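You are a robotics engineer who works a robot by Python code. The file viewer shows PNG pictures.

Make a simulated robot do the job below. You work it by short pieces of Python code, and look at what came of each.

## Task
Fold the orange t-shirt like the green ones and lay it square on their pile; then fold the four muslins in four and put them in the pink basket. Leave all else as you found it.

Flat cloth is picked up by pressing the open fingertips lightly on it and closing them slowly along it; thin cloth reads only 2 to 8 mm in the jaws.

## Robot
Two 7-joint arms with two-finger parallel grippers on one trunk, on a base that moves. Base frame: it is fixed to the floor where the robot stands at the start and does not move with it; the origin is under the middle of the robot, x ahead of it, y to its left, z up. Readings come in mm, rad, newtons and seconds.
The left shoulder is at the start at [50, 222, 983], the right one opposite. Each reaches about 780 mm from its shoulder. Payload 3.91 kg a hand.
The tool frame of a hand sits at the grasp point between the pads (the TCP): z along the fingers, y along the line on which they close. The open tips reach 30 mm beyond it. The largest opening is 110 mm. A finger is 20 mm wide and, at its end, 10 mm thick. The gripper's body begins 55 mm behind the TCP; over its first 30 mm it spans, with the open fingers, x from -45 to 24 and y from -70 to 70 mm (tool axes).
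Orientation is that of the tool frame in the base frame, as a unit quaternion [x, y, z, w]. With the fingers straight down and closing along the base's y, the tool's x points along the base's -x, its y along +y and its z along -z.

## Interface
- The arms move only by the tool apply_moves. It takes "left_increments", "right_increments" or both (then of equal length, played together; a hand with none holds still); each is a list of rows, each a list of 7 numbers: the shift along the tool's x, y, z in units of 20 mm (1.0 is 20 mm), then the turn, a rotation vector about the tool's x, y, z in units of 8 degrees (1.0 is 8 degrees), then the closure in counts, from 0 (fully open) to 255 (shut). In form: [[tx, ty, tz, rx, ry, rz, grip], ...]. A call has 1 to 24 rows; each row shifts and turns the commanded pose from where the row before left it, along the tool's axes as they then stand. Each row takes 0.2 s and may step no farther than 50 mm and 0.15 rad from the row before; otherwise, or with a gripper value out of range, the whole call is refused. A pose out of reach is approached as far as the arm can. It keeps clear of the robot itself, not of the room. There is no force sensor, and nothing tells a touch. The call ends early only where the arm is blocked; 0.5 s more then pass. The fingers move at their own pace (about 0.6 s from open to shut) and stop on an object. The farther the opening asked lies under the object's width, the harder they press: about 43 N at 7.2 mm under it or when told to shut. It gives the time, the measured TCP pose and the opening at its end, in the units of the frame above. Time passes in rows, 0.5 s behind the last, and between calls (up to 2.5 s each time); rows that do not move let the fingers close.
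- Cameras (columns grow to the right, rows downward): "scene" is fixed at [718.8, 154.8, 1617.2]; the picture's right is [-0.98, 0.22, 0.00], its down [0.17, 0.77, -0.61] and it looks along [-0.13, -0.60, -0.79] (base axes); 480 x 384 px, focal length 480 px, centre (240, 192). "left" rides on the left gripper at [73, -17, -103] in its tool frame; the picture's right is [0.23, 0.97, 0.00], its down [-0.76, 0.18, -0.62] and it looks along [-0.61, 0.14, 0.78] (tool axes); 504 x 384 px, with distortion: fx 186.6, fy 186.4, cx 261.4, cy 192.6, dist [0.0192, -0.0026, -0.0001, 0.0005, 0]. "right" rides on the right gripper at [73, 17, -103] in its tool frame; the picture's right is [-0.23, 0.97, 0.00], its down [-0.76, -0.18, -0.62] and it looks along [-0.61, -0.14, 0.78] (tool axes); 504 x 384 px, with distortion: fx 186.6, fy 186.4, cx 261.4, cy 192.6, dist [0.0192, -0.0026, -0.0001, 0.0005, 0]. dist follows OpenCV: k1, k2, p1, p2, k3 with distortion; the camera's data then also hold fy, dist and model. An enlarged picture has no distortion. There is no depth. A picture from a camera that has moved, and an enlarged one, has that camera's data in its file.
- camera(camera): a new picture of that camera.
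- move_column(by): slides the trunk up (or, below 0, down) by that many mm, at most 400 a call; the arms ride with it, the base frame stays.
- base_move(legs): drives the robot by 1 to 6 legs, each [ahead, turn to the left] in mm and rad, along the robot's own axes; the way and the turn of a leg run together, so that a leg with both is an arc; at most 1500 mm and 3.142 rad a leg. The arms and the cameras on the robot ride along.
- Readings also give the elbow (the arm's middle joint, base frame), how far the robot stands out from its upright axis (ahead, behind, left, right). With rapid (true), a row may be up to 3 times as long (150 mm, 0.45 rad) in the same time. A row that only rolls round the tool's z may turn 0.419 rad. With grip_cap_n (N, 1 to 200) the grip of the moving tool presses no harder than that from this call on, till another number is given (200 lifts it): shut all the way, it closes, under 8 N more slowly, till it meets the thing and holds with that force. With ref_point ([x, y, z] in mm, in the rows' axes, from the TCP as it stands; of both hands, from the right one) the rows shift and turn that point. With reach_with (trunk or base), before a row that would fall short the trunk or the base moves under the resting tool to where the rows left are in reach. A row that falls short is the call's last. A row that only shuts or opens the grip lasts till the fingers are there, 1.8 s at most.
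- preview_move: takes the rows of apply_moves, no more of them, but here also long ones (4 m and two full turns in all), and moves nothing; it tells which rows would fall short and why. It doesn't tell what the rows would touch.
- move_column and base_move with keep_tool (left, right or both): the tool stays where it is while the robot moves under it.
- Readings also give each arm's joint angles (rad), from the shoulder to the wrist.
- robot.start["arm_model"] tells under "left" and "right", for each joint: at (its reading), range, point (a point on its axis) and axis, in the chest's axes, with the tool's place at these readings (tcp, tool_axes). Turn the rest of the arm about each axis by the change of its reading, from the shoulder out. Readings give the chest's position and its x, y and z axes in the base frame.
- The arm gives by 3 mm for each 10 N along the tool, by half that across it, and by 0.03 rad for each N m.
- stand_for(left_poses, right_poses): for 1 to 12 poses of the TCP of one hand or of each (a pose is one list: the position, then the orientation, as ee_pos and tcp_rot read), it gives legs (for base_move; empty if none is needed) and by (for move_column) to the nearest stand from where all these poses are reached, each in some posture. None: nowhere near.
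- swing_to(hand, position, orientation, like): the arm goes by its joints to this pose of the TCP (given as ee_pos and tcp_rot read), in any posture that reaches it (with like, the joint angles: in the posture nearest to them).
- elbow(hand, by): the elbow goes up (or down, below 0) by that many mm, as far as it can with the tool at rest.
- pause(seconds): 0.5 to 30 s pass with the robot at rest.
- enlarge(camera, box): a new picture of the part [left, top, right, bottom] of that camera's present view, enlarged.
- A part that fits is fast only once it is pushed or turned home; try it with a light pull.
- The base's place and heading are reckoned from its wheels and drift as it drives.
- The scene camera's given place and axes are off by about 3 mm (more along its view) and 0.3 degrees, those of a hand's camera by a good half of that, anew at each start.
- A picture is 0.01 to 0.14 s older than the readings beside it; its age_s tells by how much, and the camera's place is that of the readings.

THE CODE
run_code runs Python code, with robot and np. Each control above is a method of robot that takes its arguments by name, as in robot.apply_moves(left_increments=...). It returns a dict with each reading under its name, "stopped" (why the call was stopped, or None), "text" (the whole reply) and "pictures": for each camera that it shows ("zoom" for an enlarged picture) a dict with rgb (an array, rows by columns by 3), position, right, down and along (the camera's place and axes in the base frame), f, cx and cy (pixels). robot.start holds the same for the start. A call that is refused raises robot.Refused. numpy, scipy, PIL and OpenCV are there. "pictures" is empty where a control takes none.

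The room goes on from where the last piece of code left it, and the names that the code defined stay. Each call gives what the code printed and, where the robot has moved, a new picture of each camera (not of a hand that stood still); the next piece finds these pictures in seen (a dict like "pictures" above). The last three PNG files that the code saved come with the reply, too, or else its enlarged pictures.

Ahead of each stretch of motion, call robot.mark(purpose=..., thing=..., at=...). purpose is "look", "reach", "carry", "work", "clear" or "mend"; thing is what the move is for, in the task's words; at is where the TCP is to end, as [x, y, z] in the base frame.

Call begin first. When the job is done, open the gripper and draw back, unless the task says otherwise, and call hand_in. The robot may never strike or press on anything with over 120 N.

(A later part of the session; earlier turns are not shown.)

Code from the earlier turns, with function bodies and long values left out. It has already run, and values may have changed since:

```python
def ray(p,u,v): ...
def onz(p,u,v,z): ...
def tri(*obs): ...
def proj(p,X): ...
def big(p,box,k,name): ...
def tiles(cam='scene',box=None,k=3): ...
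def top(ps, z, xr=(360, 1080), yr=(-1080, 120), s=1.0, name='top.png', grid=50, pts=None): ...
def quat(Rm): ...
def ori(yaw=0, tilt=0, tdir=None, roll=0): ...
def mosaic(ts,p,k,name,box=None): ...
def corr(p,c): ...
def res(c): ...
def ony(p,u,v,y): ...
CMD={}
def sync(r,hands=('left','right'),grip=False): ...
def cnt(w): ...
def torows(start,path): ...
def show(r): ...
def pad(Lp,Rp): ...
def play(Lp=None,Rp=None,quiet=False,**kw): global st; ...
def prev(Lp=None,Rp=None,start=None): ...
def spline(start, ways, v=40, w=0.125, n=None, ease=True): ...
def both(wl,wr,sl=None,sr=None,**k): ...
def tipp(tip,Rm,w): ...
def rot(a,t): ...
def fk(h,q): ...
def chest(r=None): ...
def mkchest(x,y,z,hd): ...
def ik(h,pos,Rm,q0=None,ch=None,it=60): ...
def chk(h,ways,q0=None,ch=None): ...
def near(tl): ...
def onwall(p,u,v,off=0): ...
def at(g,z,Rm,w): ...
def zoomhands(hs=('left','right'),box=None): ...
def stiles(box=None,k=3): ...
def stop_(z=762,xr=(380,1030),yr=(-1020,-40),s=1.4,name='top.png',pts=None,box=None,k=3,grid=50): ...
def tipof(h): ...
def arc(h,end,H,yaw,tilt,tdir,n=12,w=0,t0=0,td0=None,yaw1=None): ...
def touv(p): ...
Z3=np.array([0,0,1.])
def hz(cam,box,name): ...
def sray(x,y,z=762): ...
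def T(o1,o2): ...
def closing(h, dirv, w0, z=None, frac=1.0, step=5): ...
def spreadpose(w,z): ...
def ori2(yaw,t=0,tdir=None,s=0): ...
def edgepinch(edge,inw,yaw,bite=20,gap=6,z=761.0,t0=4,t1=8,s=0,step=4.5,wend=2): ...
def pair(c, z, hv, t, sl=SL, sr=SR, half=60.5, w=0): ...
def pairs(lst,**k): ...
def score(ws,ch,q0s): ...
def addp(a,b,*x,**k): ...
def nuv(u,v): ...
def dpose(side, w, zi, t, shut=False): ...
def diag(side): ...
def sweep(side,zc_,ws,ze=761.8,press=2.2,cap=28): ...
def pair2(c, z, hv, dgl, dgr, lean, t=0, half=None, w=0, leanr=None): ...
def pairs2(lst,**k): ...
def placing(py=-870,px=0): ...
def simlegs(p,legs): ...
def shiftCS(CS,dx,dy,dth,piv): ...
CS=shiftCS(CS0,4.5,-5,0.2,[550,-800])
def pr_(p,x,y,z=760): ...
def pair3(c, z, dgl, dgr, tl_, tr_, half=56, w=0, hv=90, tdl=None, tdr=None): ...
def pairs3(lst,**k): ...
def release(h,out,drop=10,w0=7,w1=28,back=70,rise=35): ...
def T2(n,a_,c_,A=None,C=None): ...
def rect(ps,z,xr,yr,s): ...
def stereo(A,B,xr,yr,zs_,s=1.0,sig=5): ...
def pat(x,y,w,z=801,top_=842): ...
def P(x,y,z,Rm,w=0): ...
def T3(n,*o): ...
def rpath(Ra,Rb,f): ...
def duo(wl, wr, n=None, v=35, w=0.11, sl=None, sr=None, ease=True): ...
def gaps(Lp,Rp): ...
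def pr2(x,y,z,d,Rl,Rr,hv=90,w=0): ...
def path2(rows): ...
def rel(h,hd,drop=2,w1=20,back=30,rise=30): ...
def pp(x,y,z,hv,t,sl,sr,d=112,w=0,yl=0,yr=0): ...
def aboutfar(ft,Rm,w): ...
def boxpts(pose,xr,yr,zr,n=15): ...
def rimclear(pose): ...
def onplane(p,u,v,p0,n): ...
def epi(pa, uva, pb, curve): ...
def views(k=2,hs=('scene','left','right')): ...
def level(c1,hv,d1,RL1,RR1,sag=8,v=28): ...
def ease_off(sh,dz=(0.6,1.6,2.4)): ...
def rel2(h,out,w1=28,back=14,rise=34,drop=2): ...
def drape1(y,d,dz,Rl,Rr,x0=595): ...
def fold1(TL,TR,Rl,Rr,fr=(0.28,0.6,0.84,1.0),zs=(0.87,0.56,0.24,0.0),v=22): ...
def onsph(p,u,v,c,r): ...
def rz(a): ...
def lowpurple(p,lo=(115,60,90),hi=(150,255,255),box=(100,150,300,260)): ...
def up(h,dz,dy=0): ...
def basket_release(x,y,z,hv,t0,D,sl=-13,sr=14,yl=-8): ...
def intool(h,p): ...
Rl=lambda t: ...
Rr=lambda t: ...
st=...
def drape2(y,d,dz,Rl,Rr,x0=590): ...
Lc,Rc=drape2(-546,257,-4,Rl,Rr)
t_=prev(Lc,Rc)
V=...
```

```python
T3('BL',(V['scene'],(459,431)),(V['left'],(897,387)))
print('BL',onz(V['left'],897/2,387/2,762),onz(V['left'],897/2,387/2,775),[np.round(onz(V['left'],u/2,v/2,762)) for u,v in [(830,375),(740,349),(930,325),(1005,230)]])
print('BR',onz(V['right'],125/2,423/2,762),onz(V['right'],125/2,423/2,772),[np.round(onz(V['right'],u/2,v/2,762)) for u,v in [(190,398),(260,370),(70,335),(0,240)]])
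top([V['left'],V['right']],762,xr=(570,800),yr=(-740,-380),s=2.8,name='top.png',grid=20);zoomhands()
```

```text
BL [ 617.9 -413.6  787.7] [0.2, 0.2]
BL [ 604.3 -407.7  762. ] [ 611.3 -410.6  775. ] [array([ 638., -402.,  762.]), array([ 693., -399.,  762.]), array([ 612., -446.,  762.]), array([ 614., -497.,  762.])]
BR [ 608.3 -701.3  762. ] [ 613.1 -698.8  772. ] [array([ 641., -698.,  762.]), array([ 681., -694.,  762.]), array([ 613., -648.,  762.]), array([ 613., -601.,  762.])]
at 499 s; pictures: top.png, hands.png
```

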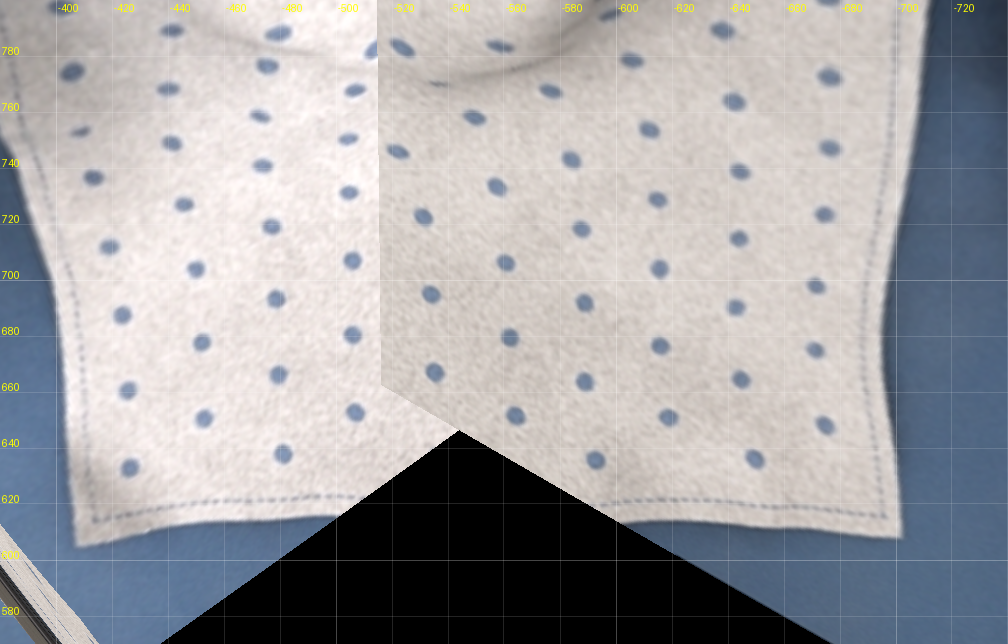

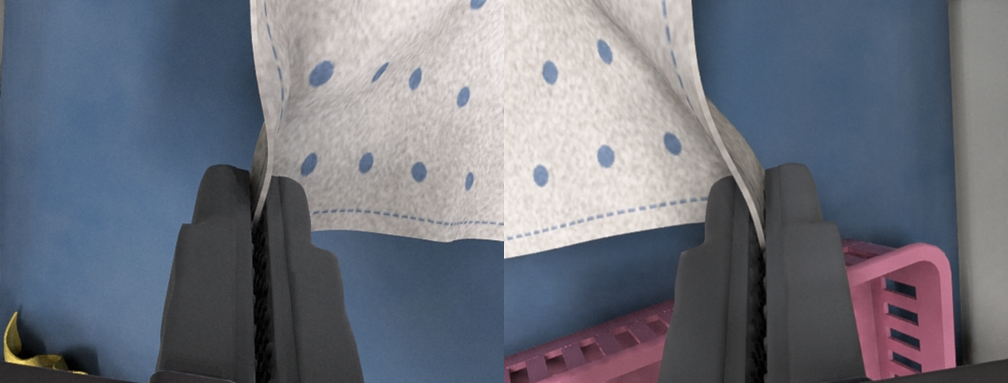

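```python
RLf=ori2(90,30,0,8);RRf=ori2(-88,30,0,12)
Lc,Rc=fold1([634,-416,772],[634,-679,771.5],RLf,RRf)
t_=prev(Lc,Rc);print(len(Lc),gaps(Lc,Rc),t_)
if 'short' not in t_:
    robot.mark(purpose='work',thing='white muslin',at=[619,-548,797])
    play(Lc,Rc);V=views()
```

```text
12 [257, 258, 259, 259, 260, 260, 261, 261, 262, 262, 263, 263] every row is in reach
left [ 618.8 -413.3  797.4] err [-0.3 -1.5 -0.3] ang 0.5 w 1.9 q [2.04, 1.77, -2.1, 2.47, -2.03, 1.17, -0.6] elb [340.0, -165.0, 957.0]
right [ 620.1 -685.6  796.4] err [ 0.6 -0.4 -0.6] ang 0.1 w 1.9 q [1.55, 0.25, -1.64, 1.96, -2.13, 1.27, -0.08] elb [486.0, -1010.0, 976.0]
t 501.7 chest [210.9, -665.9, 984.4] stopped None
at 502 s; pictures: scene, right, left, scene.png, left.png, right.png
```

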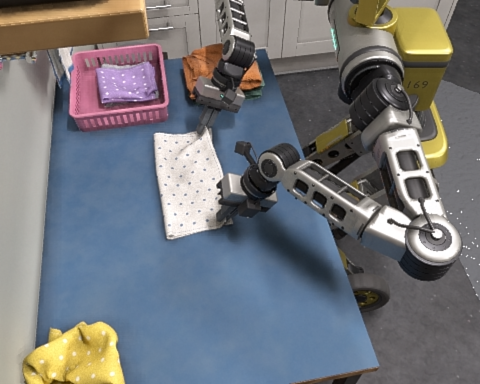

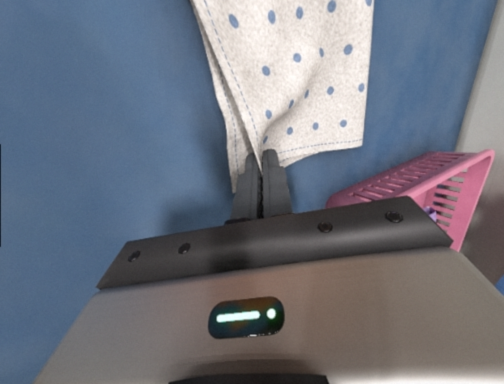

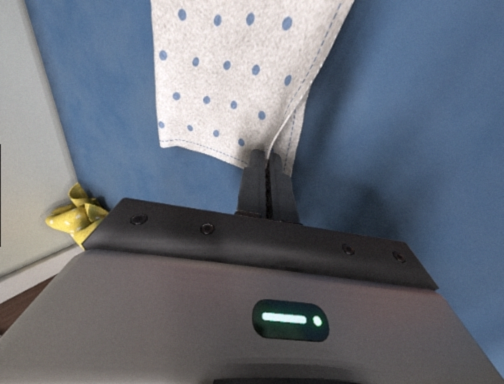

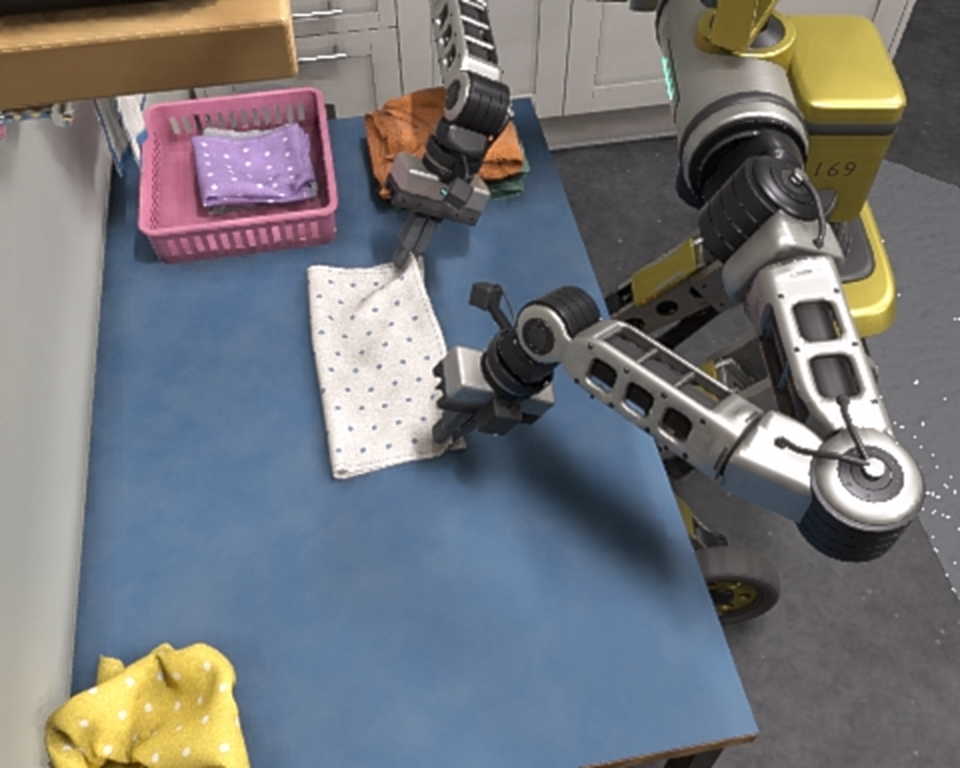

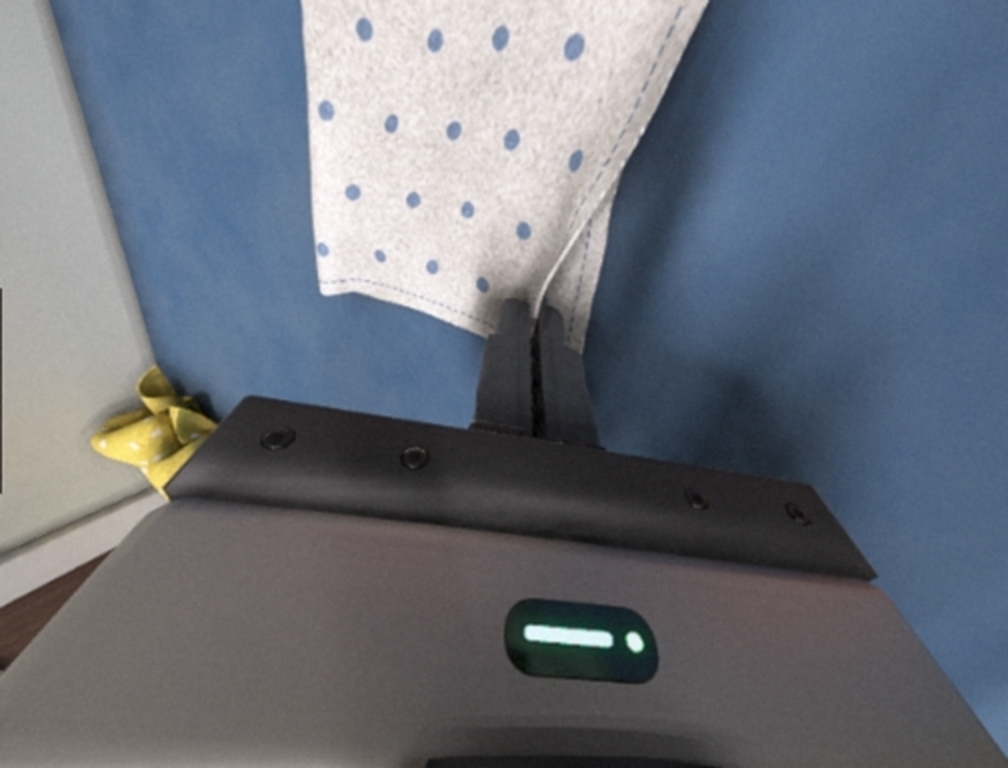

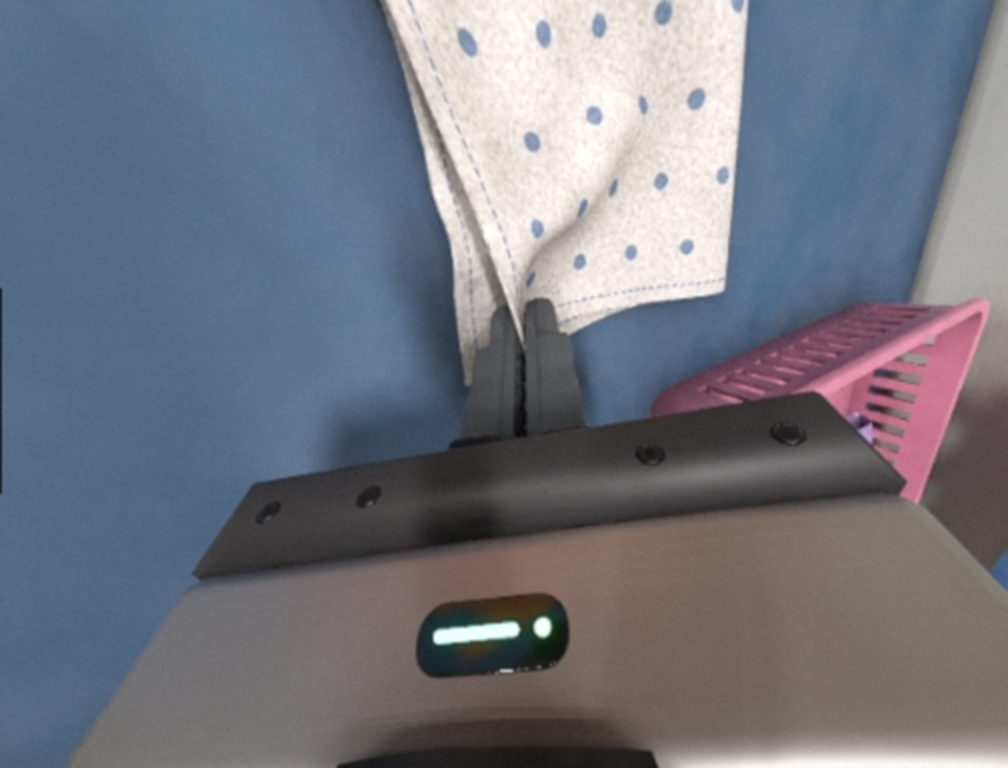

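```python
robot.mark(purpose='clear',thing='white muslin',at=[600,-548,835])
Lp=rel2('left',180,w1=28,back=16,rise=34);Rp=rel2('right',180,w1=28,back=20,rise=34)
# straighten the left hand a little on the way up so that its arm has room
Lp=[tipp(p[0]+30*p[1][:,2],ori2(90,30-k*2.2,0,8),p[2]) for k,p in enumerate(Lp)]
t_=prev(Lp,Rp);print(t_)
if 'short' not in t_:
    play(Lp,Rp)
    zc=corr(hz('scene',[120,110,260,245],'zc.png'),CS)
    za=hz('right',[200,60,380,197],'za.png')
    top([zc],764,xr=(580,800),yr=(-730,-380),s=2.9,name='top.png',grid=20)
```

```text
every row is in reach
left [ 601.4 -413.   838.2] err [-0.9 -1.2  0. ] ang 0.3 w 27.9 q [2.11, 1.72, -1.94, 2.44, -1.7, 1.4, -0.65] elb [353.0, -166.0, 965.0]
right [ 595.3 -685.3  834.1] err [ 0.8 -0.1 -1.4] ang 0.2 w 27.9 q [1.61, 0.26, -1.57, 2.05, -2.05, 1.36, -0.03] elb [485.0, -1012.0, 997.0]
t 503.2 chest [211.0, -665.9, 984.3] stopped None
at 503 s; pictures: scene, right, left, zc.png, za.png, top.png
```

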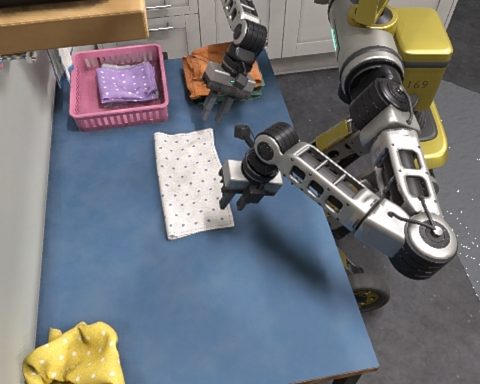

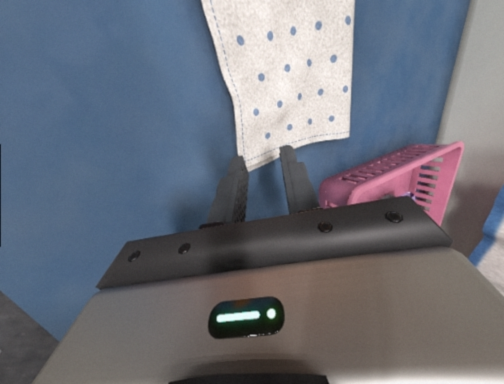

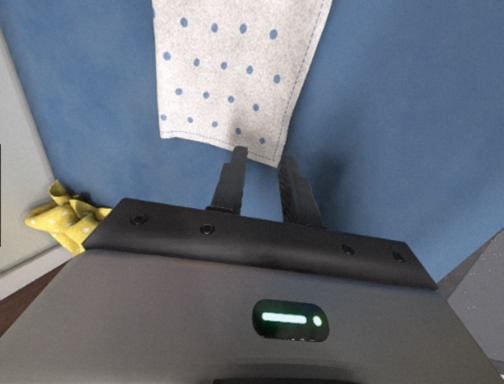

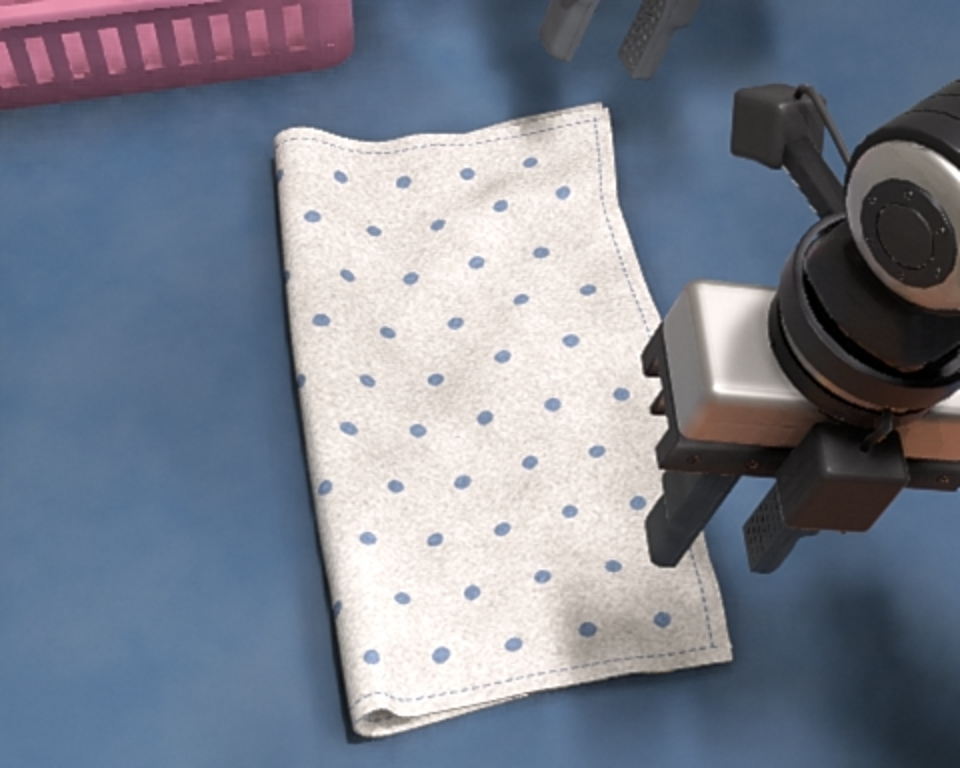

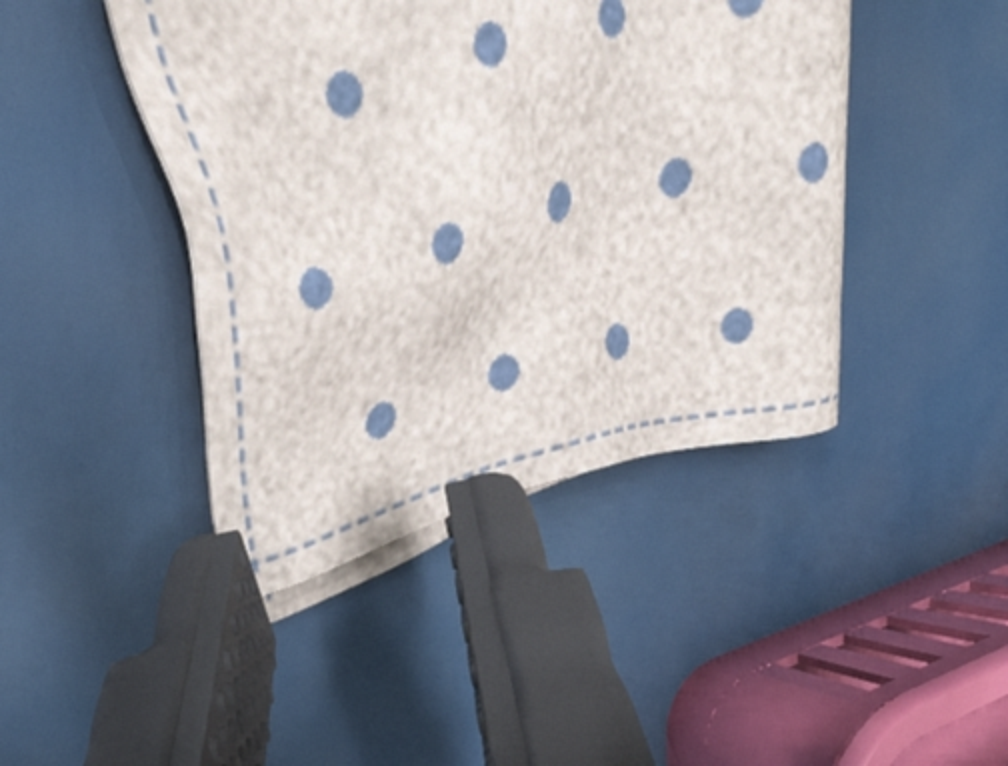

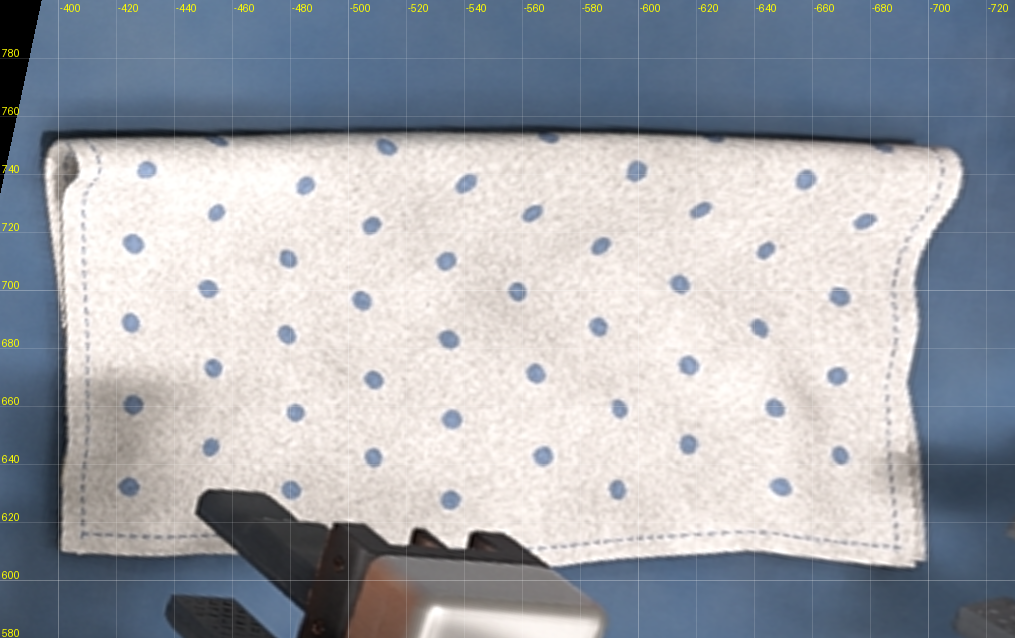

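```python
T3('fold end',(zc,(283,130)),(za,(836,428)))
for a,b in [((530,162),(380,419)),((467,173),(504,372)),((403,182),(617,340)),((340,177),(736,325))]: T3('dot',(zc,a),(za,b))
print([np.round(onz(za,u/2,v/2,761.5),1) for u,v in [(275,622),(350,590),(440,542)]],[np.round(onz(za,u/2,v/2,766),1) for u,v in [(270,596),(400,540),(540,490),(680,448)]])
dL,sL=edgepinch([732,-696],90,180,bite=26,gap=6,z=760,t0=3,t1=6,s=-14)
dR,sR=edgepinch([623,-697],90,-180,bite=27,gap=6,z=760.2,t0=3,t1=6,s=8)
sL=ease_off(sL,(0,0.8,1.6));sR=ease_off(sR,(0,0.8,1.6))
wl=[tipp([675,-530,850],ori2(135,14,10,-3),30),tipp(dL[0][0]+30*dL[0][1][:,2]+np.array([0,8,20]),dL[0][1],32),dL[0]]
wr=[tipp([612,-688,818],ori2(-132,18,15,5),31),tipp(dR[0][0]+30*dR[0][1][:,2]+np.array([0,0,14]),dR[0][1],33),dR[0]]
Lp,Rp=duo(wl,wr)
print(len(Lp),prev(Lp+dL[1:]+sL,Rp+dR[1:]+sR),len(sL),len(sR))
print([rimclear(p)[0] for p in dL+sL])
```

```text
fold end [ 744.3 -695.2  779.2] [0.5, 0.5]
dot [ 642.9 -669.3  764.4] [0.3, 0.3]
dot [ 670.4 -667.1  765.6] [0.5, 0.5]
dot [ 697.8 -667.1  765.9] [0.6, 0.6]
dot [ 723.7 -669.7  771.9] [0.7, 0.7]
[array([ 614.6, -700.7,  761.5]), array([ 631.3, -699.6,  761.5]), array([ 652.9, -696.2,  761.5])] [array([ 613.2, -694. ,  766. ]), array([ 641.7, -691.7,  766. ]), array([ 675. , -691.1,  766. ]), array([ 712.1, -692.1,  766. ])]
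18 every row is in reach 8 8
[np.float64(40.3), np.float64(28.3), np.float64(21.3), np.float64(17.8), np.float64(16.3), np.float64(15.7), np.float64(15.1), np.float64(14.6), np.float64(14.0), np.float64(13.4), np.float64(12.8), np.float64(13.2), np.float64(14.0)]
at 503 s; pictures: scene
```

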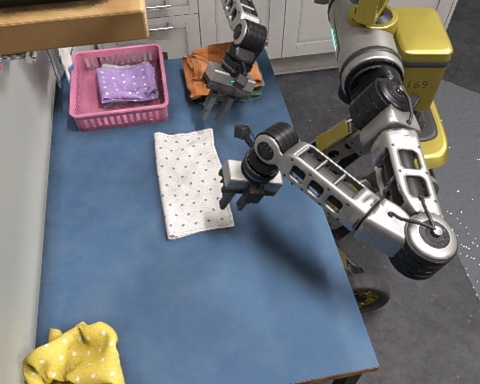

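```python
dR,sR=edgepinch([624,-700],90,-180,bite=29,gap=5,z=760.2,t0=3,t1=6,s=8);sR=ease_off(sR,(0,0.8,1.6))
wr=[tipp([612,-688,818],ori2(-132,18,15,5),31),tipp(dR[0][0]+30*dR[0][1][:,2]+np.array([0,0,14]),dR[0][1],34),dR[0]]
Lp,Rp=duo(wl,wr)
while len(sL)<len(sR): sL=sL+[sL[-1]]
while len(sR)<len(sL): sR=sR+[sR[-1]]
t_=prev(Lp+dL[1:]+sL,Rp+dR[1:]+sR);print(t_,len(sL))
if 'short' not in t_:
    robot.mark(purpose='reach',thing='white muslin',at=[678,-675,792])
    play(Lp+dL[1:]+sL,Rp+dR[1:]+sR)
    zoomhands()
    if min(st['left_grip_width'],st['right_grip_width'])>1.5:
        robot.mark(purpose='carry',thing='white muslin',at=[678,-655,850])
        D=round(float(np.linalg.norm(tipof('left')-tipof('right'))))-1;print('D',D)
        Lp=[up('left',1.5),up('left',3.5),up('left',7)];Rp=[up('right',1.5),up('right',3.5),up('right',7)]
        k=pp(678,-654,822,5,4,-12,11,d=D)
        L2,R2=duo([k[0]],[k[1]],sl=Lp[-1],sr=Rp[-1],v=22)
        play(Lp+L2,Rp+R2)
        za=hz('right',[130,0,390,214],'za.png');zc=corr(hz('scene',[120,100,260,245],'zc.png'),CS)
```

```text
every row is in reach 8
left [ 737.2 -675.9  794. ] err [-2.1 -1.9  1. ] ang 0.4 w 4.6 q [1.74, 0.23, -1.94, 1.01, -1.11, 1.61, 0.95] elb [603.0, -475.0, 1025.0]
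right [ 621.7 -676.3  793.2] err [ 1.9 -1.2  0.5] ang 0.6 w 2.1 q [1.42, 0.09, -1.42, 1.63, -1.83, 1.59, 1.3] elb [498.0, -964.0, 941.0]
t 510.5 chest [210.7, -666.1, 984.0] stopped None
D 107
left [ 736.4 -648.3  851.8] err [-0.9 -1.5  0.5] ang 0.3 w 1.6 q [1.86, 0.45, -1.89, 1.23, -1.04, 1.53, 1.01] elb [593.0, -409.0, 1056.0]
right [ 619.6 -656.9  850.3] err [ 0.8  0.2 -1.1] ang 0.2 w 2.1 q [1.58, -0.06, -1.4, 1.54, -1.78, 1.75, 1.25] elb [509.0, -922.0, 989.0]
t 512.4 chest [210.9, -665.9, 984.3] stopped None
at 512 s; pictures: scene, right, left, hands.png, za.png, zc.png
```

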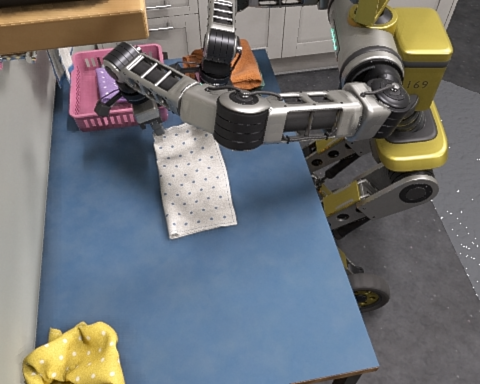

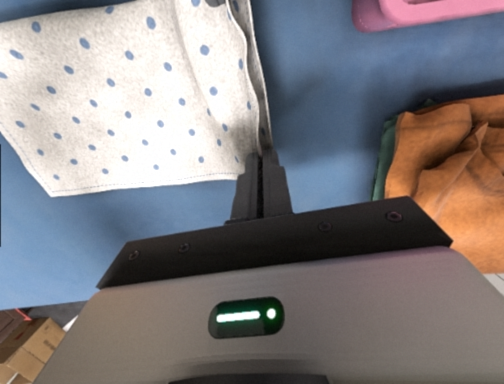

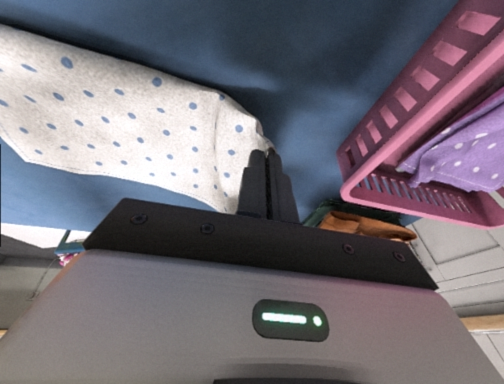

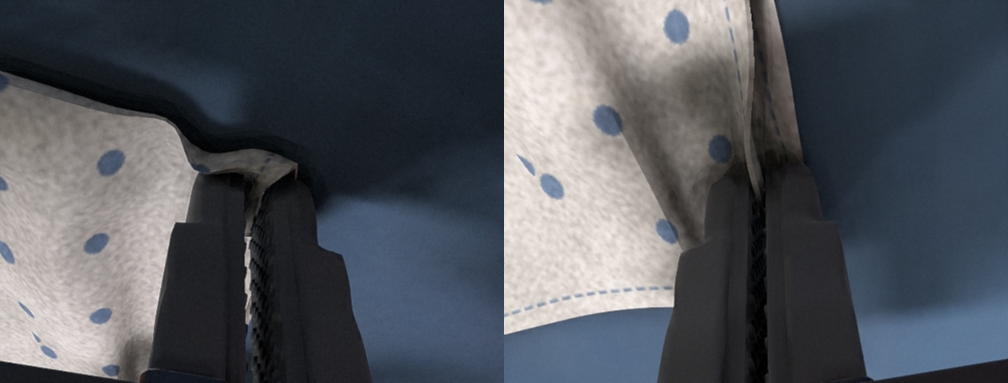

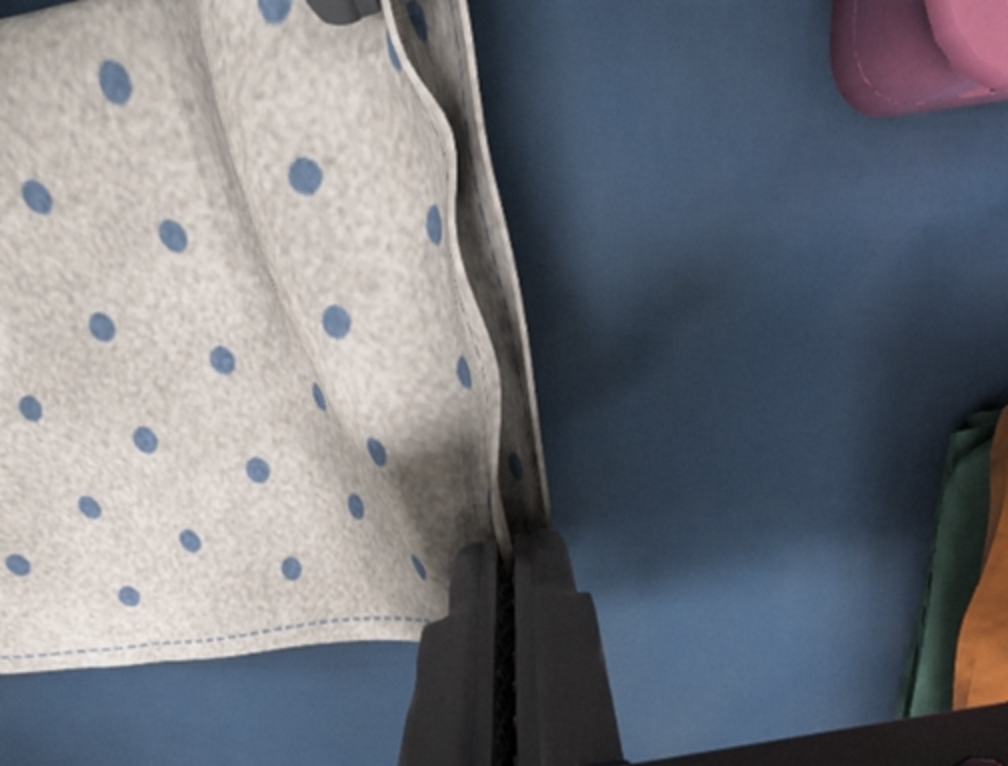

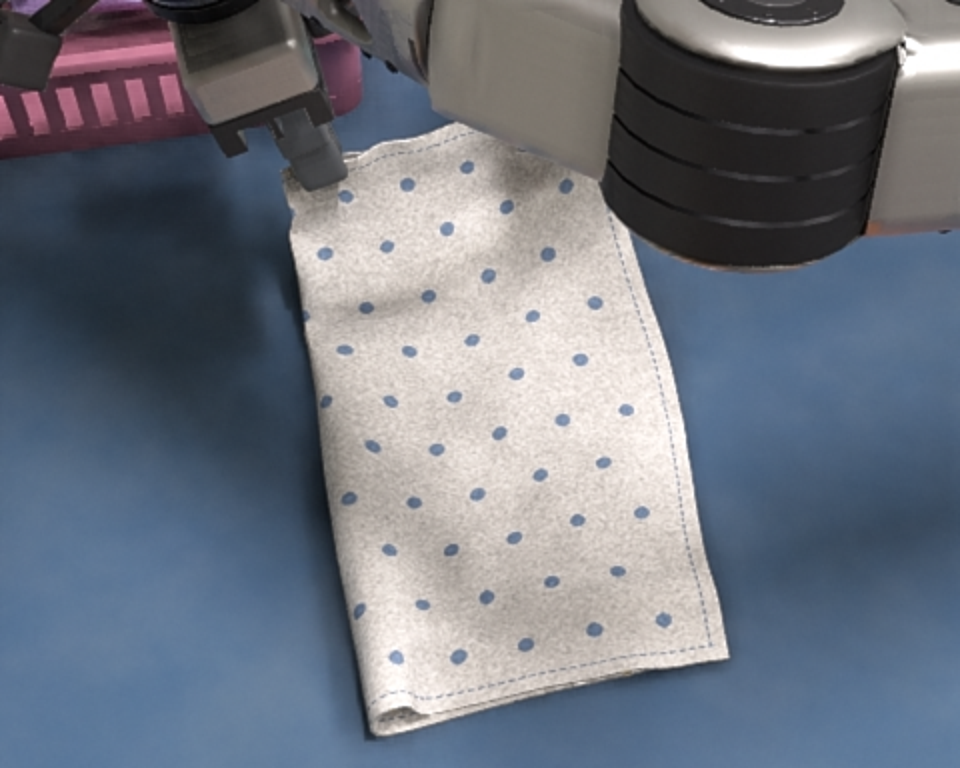

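```python
robot.mark(purpose='mend',thing='white muslin',at=[620,-676,850])
za0=za
t0=tipof('right');Rr_=CMD['right'][1];yv=Rr_[:,1]*np.sign(-Rr_[1,1]);print(t0,yv)
Rp=[tipp(t0+np.array([0,-1,0])*(w-2)/2+Z3*dz,Rr_,w) for w,dz in ((14,0.5),(28,1),(40,1))]
play(None,Rp)
za=hz('right',[130,0,390,214],'za.png');zb=hz('left',[160,70,340,214],'zb.png')
```

```text
[ 624.7 -658.7  822. ] [ 0.1 -1.   0.1]
left [ 736.3 -648.3  851.4] err [-1.  -1.5  0.1] ang 0.2 w 1.6 q [1.86, 0.45, -1.89, 1.23, -1.05, 1.53, 1.01] elb [593.0, -409.0, 1056.0]
right [ 620.  -676.1  851.4] err [ 1.2  0.  -1. ] ang 0.2 w 40.1 q [1.57, 0.0, -1.4, 1.59, -1.77, 1.75, 1.24] elb [506.0, -940.0, 988.0]
t 513.4 chest [210.9, -665.9, 984.3] stopped None
at 513 s; pictures: scene, right, za.png, zb.png
```

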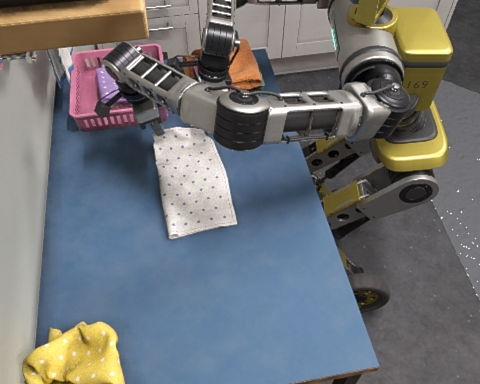

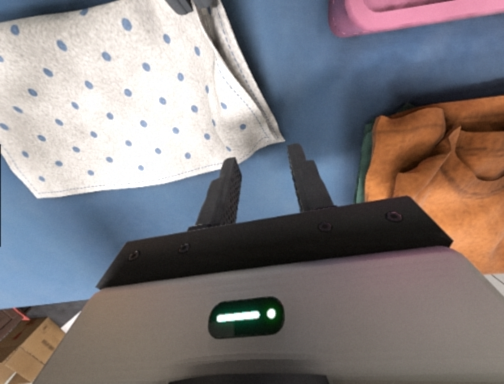

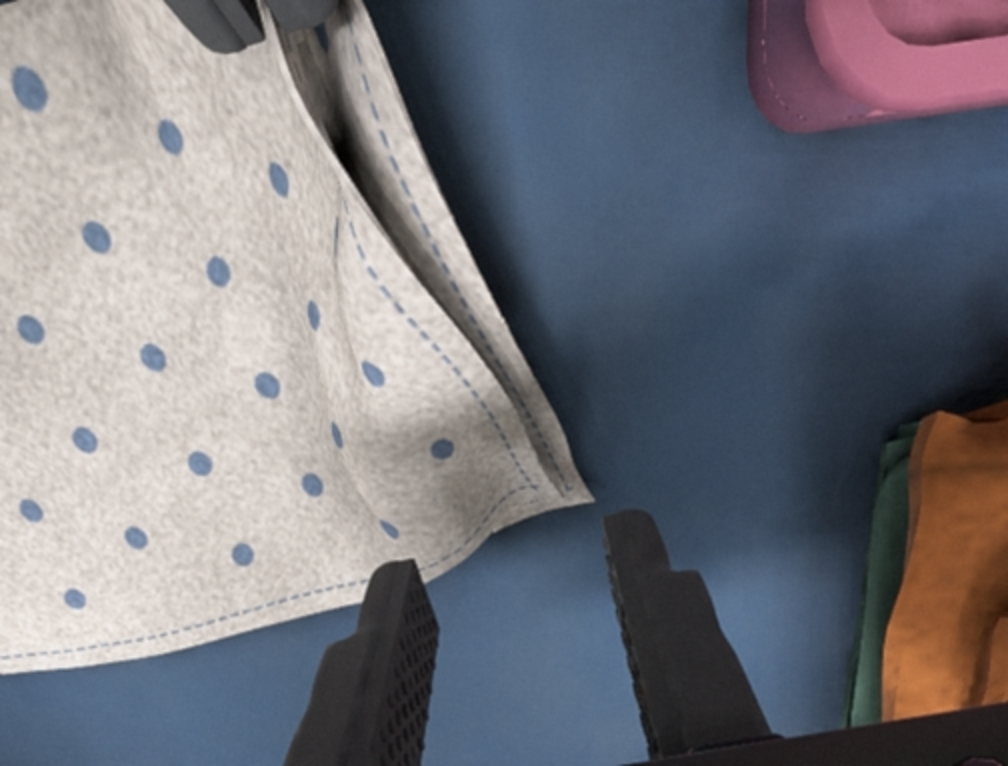

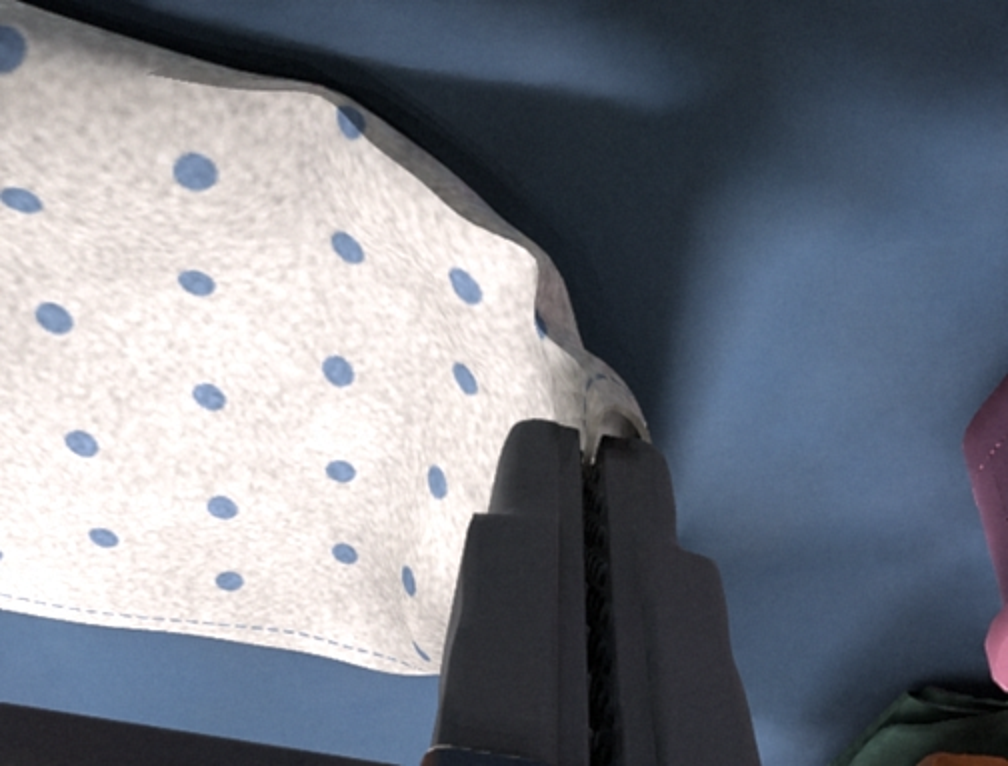

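```python
zc=corr(hz('scene',[150,105,240,180],'zc.png'),CS)
za2=hz('right',[195,70,315,170],'za2.png')
for z in (762,775,790,805): print(z,onz(za,594/2,502/2,z),onz(za,556/2,490/2,z),onz(za,442/2,449/2,z))
```

```text
762 [ 625.8 -704.8  762. ] [ 630.9 -693.9  762. ] [ 647.1 -662.5  762. ]
775 [ 628.8 -703.3  775. ] [ 633.6 -693.1  775. ] [ 648.7 -663.7  775. ]
790 [ 632.2 -701.6  790. ] [ 636.6 -692.1  790. ] [ 650.6 -665.   790. ]
805 [ 635.6 -699.8  805. ] [ 639.7 -691.2  805. ] [ 652.5 -666.3  805. ]
at 513 s; pictures: zc.png, za2.png
```

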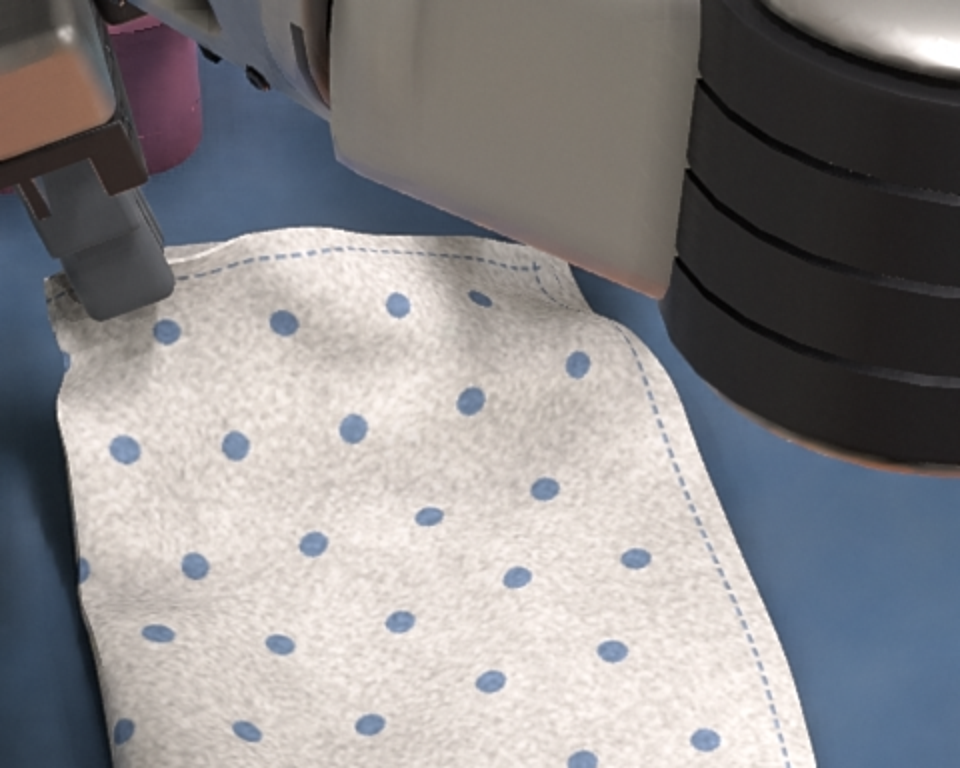

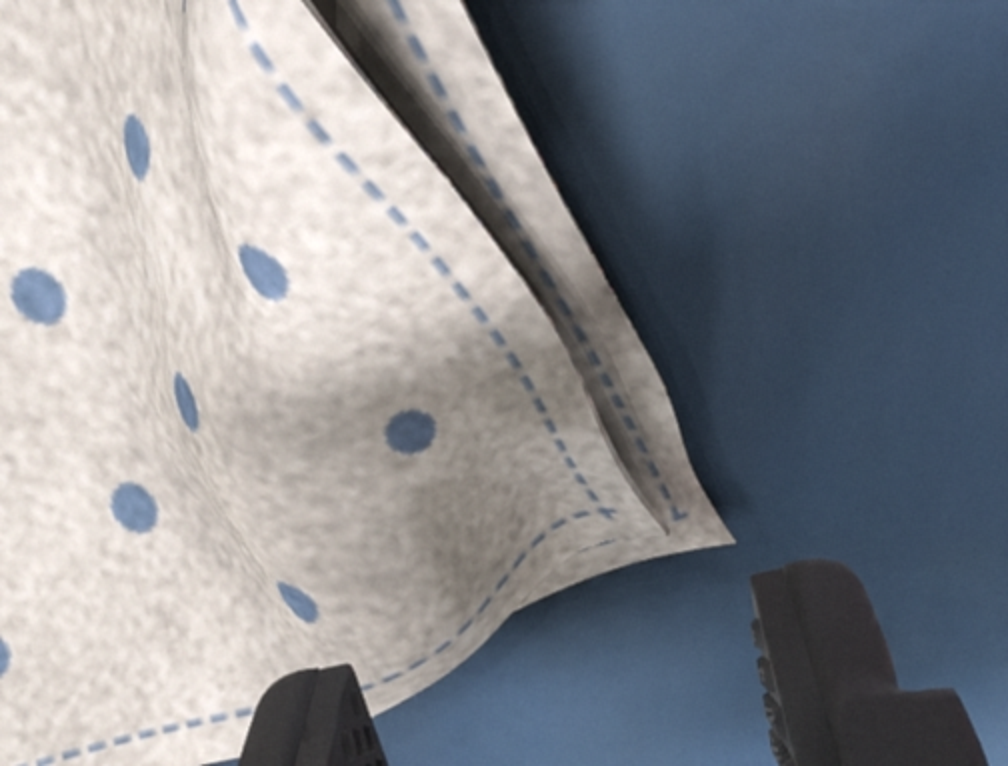

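```python
T3('st corner',(zc,(537,268)),(za2,(608,513)))
T3('dot a',(zc,(480,298)),(za2,(410,431)))
T3('dot b',(zc,(398,305)),(za2,(263,271)))
T3('dot c',(zc,(577,364)),(za2,(297,602)))
T3('dot d',(zc,(470,401)),(za2,(186,402)))
T3('dot e',(zc,(544,489)),(za2,(134,507)))
st_=[(235,10),(320,130),(420,240),(500,345),(555,430),(608,513)]
for uv in [(340,249),(400,253),(460,257),(500,263)]:
    X,e,q=epi(zc,uv,za2,st_);print('stitch',np.round(X,1),round(e,1))
for z in (763,770,780): print(z,[np.round(onz(za2,u/2,v/2,z)) for u,v in [(736,542),(666,390),(560,195),(467,0)]])
```

```text
st corner [ 634.9 -687.5  770.5] [0.6, 0.6]
dot a [ 651.  -664.7  786.5] [0.7, 0.7]
dot b [ 670.8 -653.5  799.5] [0.8, 0.8]
dot c [ 631.5 -645.6  779.6] [0.8, 0.8]
dot d [ 657.7 -637.9  780.8] [0.9, 0.9]
dot e [ 643.9 -623.3  763.1] [0.9, 0.9]
stitch [ 682.8 -662.5  811.1] 0.1
stitch [ 668.8 -671.3  798.2] 0.1
stitch [ 654.2 -678.8  786.5] 0.0
stitch [ 644.7 -683.   778.4] 0.1
763 [array([ 626., -705.,  763.]), array([ 648., -697.,  763.]), array([ 673., -687.,  763.]), array([ 695., -678.,  763.])]
770 [array([ 628., -704.,  770.]), array([ 649., -697.,  770.]), array([ 673., -686.,  770.]), array([ 694., -678.,  770.])]
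780 [array([ 630., -703.,  780.]), array([ 650., -696.,  780.]), array([ 673., -686.,  780.]), array([ 693., -679.,  780.])]
at 513 s; pictures: none, as the robot has not moved
```

```python
def scoop(edge,inw,yaw,bite=27,gap=6,z=760.4,t0=13,t1=9,s=16,step=5,zin=2.8):
    d=np.array([np.cos(np.radians(inw)),np.sin(np.radians(inw))]);fi=np.array(edge[:2],float)+d*bite;w0=bite+gap
    def pose(w,dz,t,shut=False):
        zz=z+10*abs(np.sin(np.radians(s)))+(w/2+3)*np.sin(np.radians(t))+dz
        return at(fi-d*w*np.cos(np.radians(t))/2,zz,ori2(yaw,t,inw,s),0 if shut else w)
    down=[pose(w0,dz,t0) for dz in (22,10,3,0)]
    ws=list(np.arange(w0-step,5,-step))
    shut=[pose(w,0,t0+(t1-t0)*(w0-w)/(w0-2)) for w in ws]+[pose(2,1.5,t1,True),pose(2,2.5,t1,True),pose(2,3.5,t1,True)]
    return down,shut
dR,sR=scoop([645,-698],104,-166,bite=28,gap=10)
Rp=spline(CMD['right'],[dR[0]],v=18)+dR[1:]
Ll=tipp(tipof('left'),ori2(185,4,-85,-21),0)
Lp=spline(CMD['left'],[Ll],n=len(Rp)-3);Lp+= [Ll]*(len(Rp)-len(Lp))
print(len(Rp),prev(Lp+[Ll]*len(sR),Rp+sR),[rimclear(p) for p in (dR[-1],sR[-3],Ll)])
print([np.round(p[0]+30*p[1][:,2],1).tolist() for p in Rp+sR])
```

```text
7 every row is in reach [(None, np.float64(-2.1)), (None, None), (None, None)]
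[[627.8, -679.5, 817.3], [633.9, -683.2, 806.2], [639.8, -686.9, 795.4], [642.7, -688.8, 790.1], [642.7, -688.8, 778.1], [642.7, -688.8, 771.1], [642.7, -688.8, 768.1], [642.1, -686.5, 767.4], [641.5, -684.1, 766.7], [641.0, -681.8, 766.0], [640.4, -679.4, 765.4], [639.8, -677.0, 764.8], [639.2, -674.7, 764.3], [638.5, -671.8, 765.3], [638.5, -671.8, 766.3], [638.5, -671.8, 767.3]]
at 513 s; pictures: scene
```

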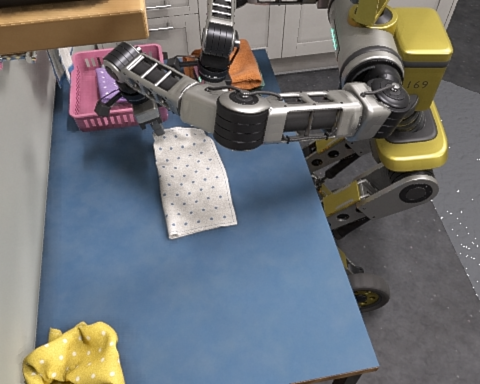

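```python
dR,sR=scoop([645,-698],104,-166,bite=28,gap=9,t0=7,t1=7,s=14)
Rp=spline(CMD['right'],[dR[0]],v=18)+dR[1:]
Lp=spline(CMD['left'],[Ll],n=len(Rp)-3);Lp+= [Ll]*(len(Rp)-len(Lp))
t_=prev(Lp+[Ll]*len(sR),Rp+sR)
print(len(Rp),t_,[rimclear(p) for p in (dR[-1],sR[0],sR[-3],Ll)])
Pq=boxpts(dR[-1],(-45,24),(-70,70),(-85,-55));print(Pq[Pq[:,1].argmin()],Pq[Pq[:,2].argmin()])
```

```text
7 every row is in reach [(None, np.float64(6.0)), (None, np.float64(5.7)), (None, None), (None, None)]
[ 593.1 -785.3  856.9] [ 599.3 -780.1  828. ]
at 513 s; pictures: scene
```

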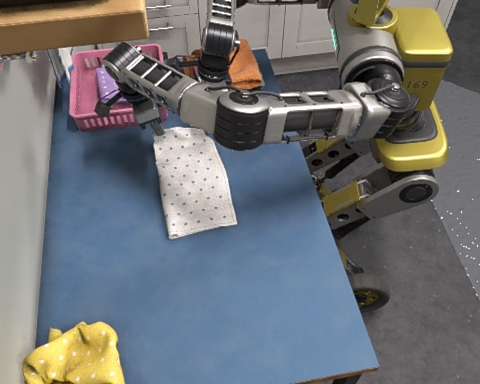

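```python
robot.mark(purpose='mend',thing='white muslin',at=[635,-692,795])
play(Lp,Rp)
za2=hz('right',[175,70,345,205],'za2.png')
```

```text
left [ 740.5 -647.6  850.3] err [-1.3 -1.1  0.4] ang 0.2 w 1.6 q [1.79, 0.38, -1.86, 1.03, -0.95, 1.68, 0.91] elb [599.0, -430.0, 1041.0]
right [ 637.4 -693.6  794.3] err [ 0.9  0.2 -0. ] ang 0.5 w 37.1 q [1.41, 0.18, -1.41, 1.67, -1.86, 1.49, 1.02] elb [490.0, -990.0, 939.0]
t 515.1 chest [210.8, -665.9, 984.3] stopped None
at 515 s; pictures: scene, right, left, za2.png
```

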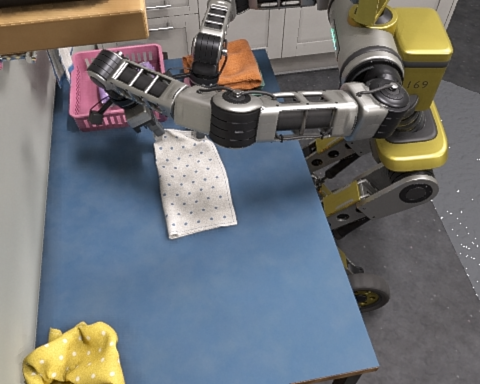

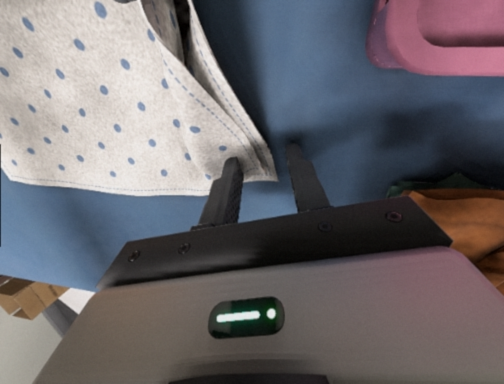

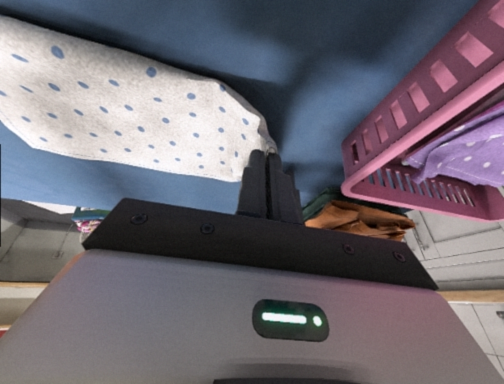

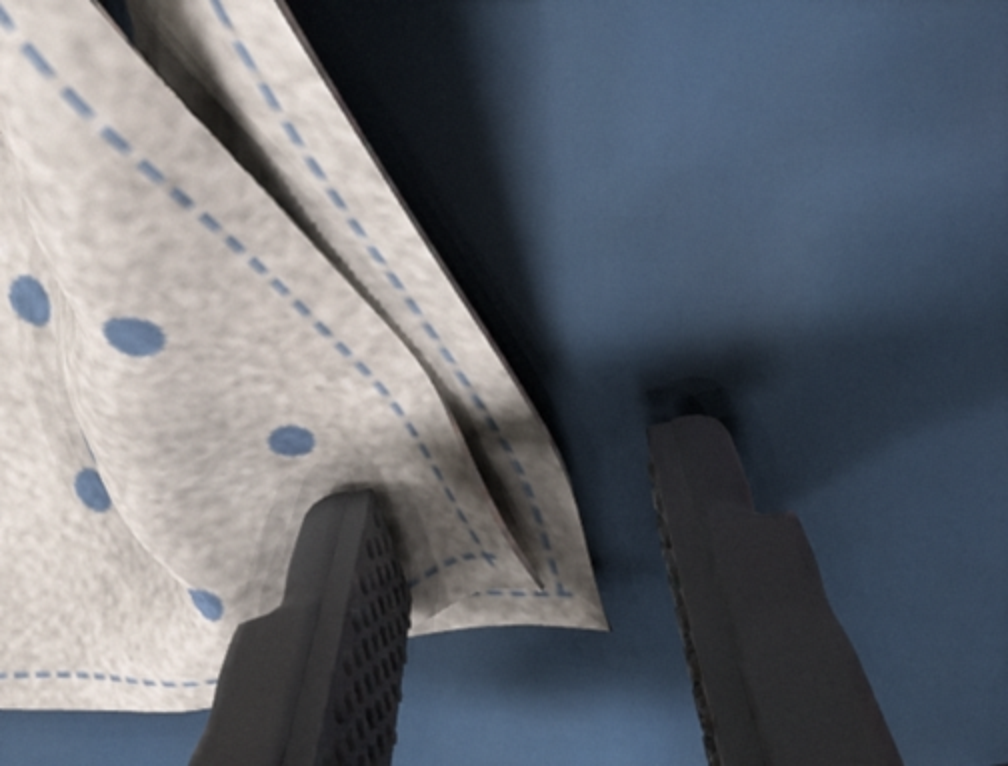

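```python
for s_r,s_l in [(3,-34),(5,-32),(6,-28),(8,-28)]:
    dR,sR=scoop([645,-698],104,-166,bite=28,gap=9,t0=6,t1=6,s=s_r,z=759.6)
    Ll=tipp(tipof('left'),ori2(188,4,-85,s_l),0)
    Rq=spline(CMD['right'],[dR[-1]],n=3,ease=False)+sR;Lq=spline(CMD['left'],[Ll],n=3,ease=False);Lq+=[Ll]*(len(Rq)-len(Lq))
    print(s_r,s_l,prev(Lq,Rq)[:160],rimclear(dR[-1]),rimclear(Ll))
chk('left',[Ll],np.array(st['left_joint angles']))
```

```text
3 -34 every row is in reach (None, np.float64(15.1)) (None, None)
5 -32 every row is in reach (None, np.float64(13.7)) (None, None)
6 -28 every row is in reach (None, np.float64(13.0)) (None, None)
8 -28 every row is in reach (None, np.float64(11.4)) (None, None)
  l [ 745. -646.  848.] e0 a0 [1.76, 0.32, -1.91, 0.85, -0.83, 1.76, 0.85] [ 602. -449. 1033.]
at 515 s; pictures: scene
```

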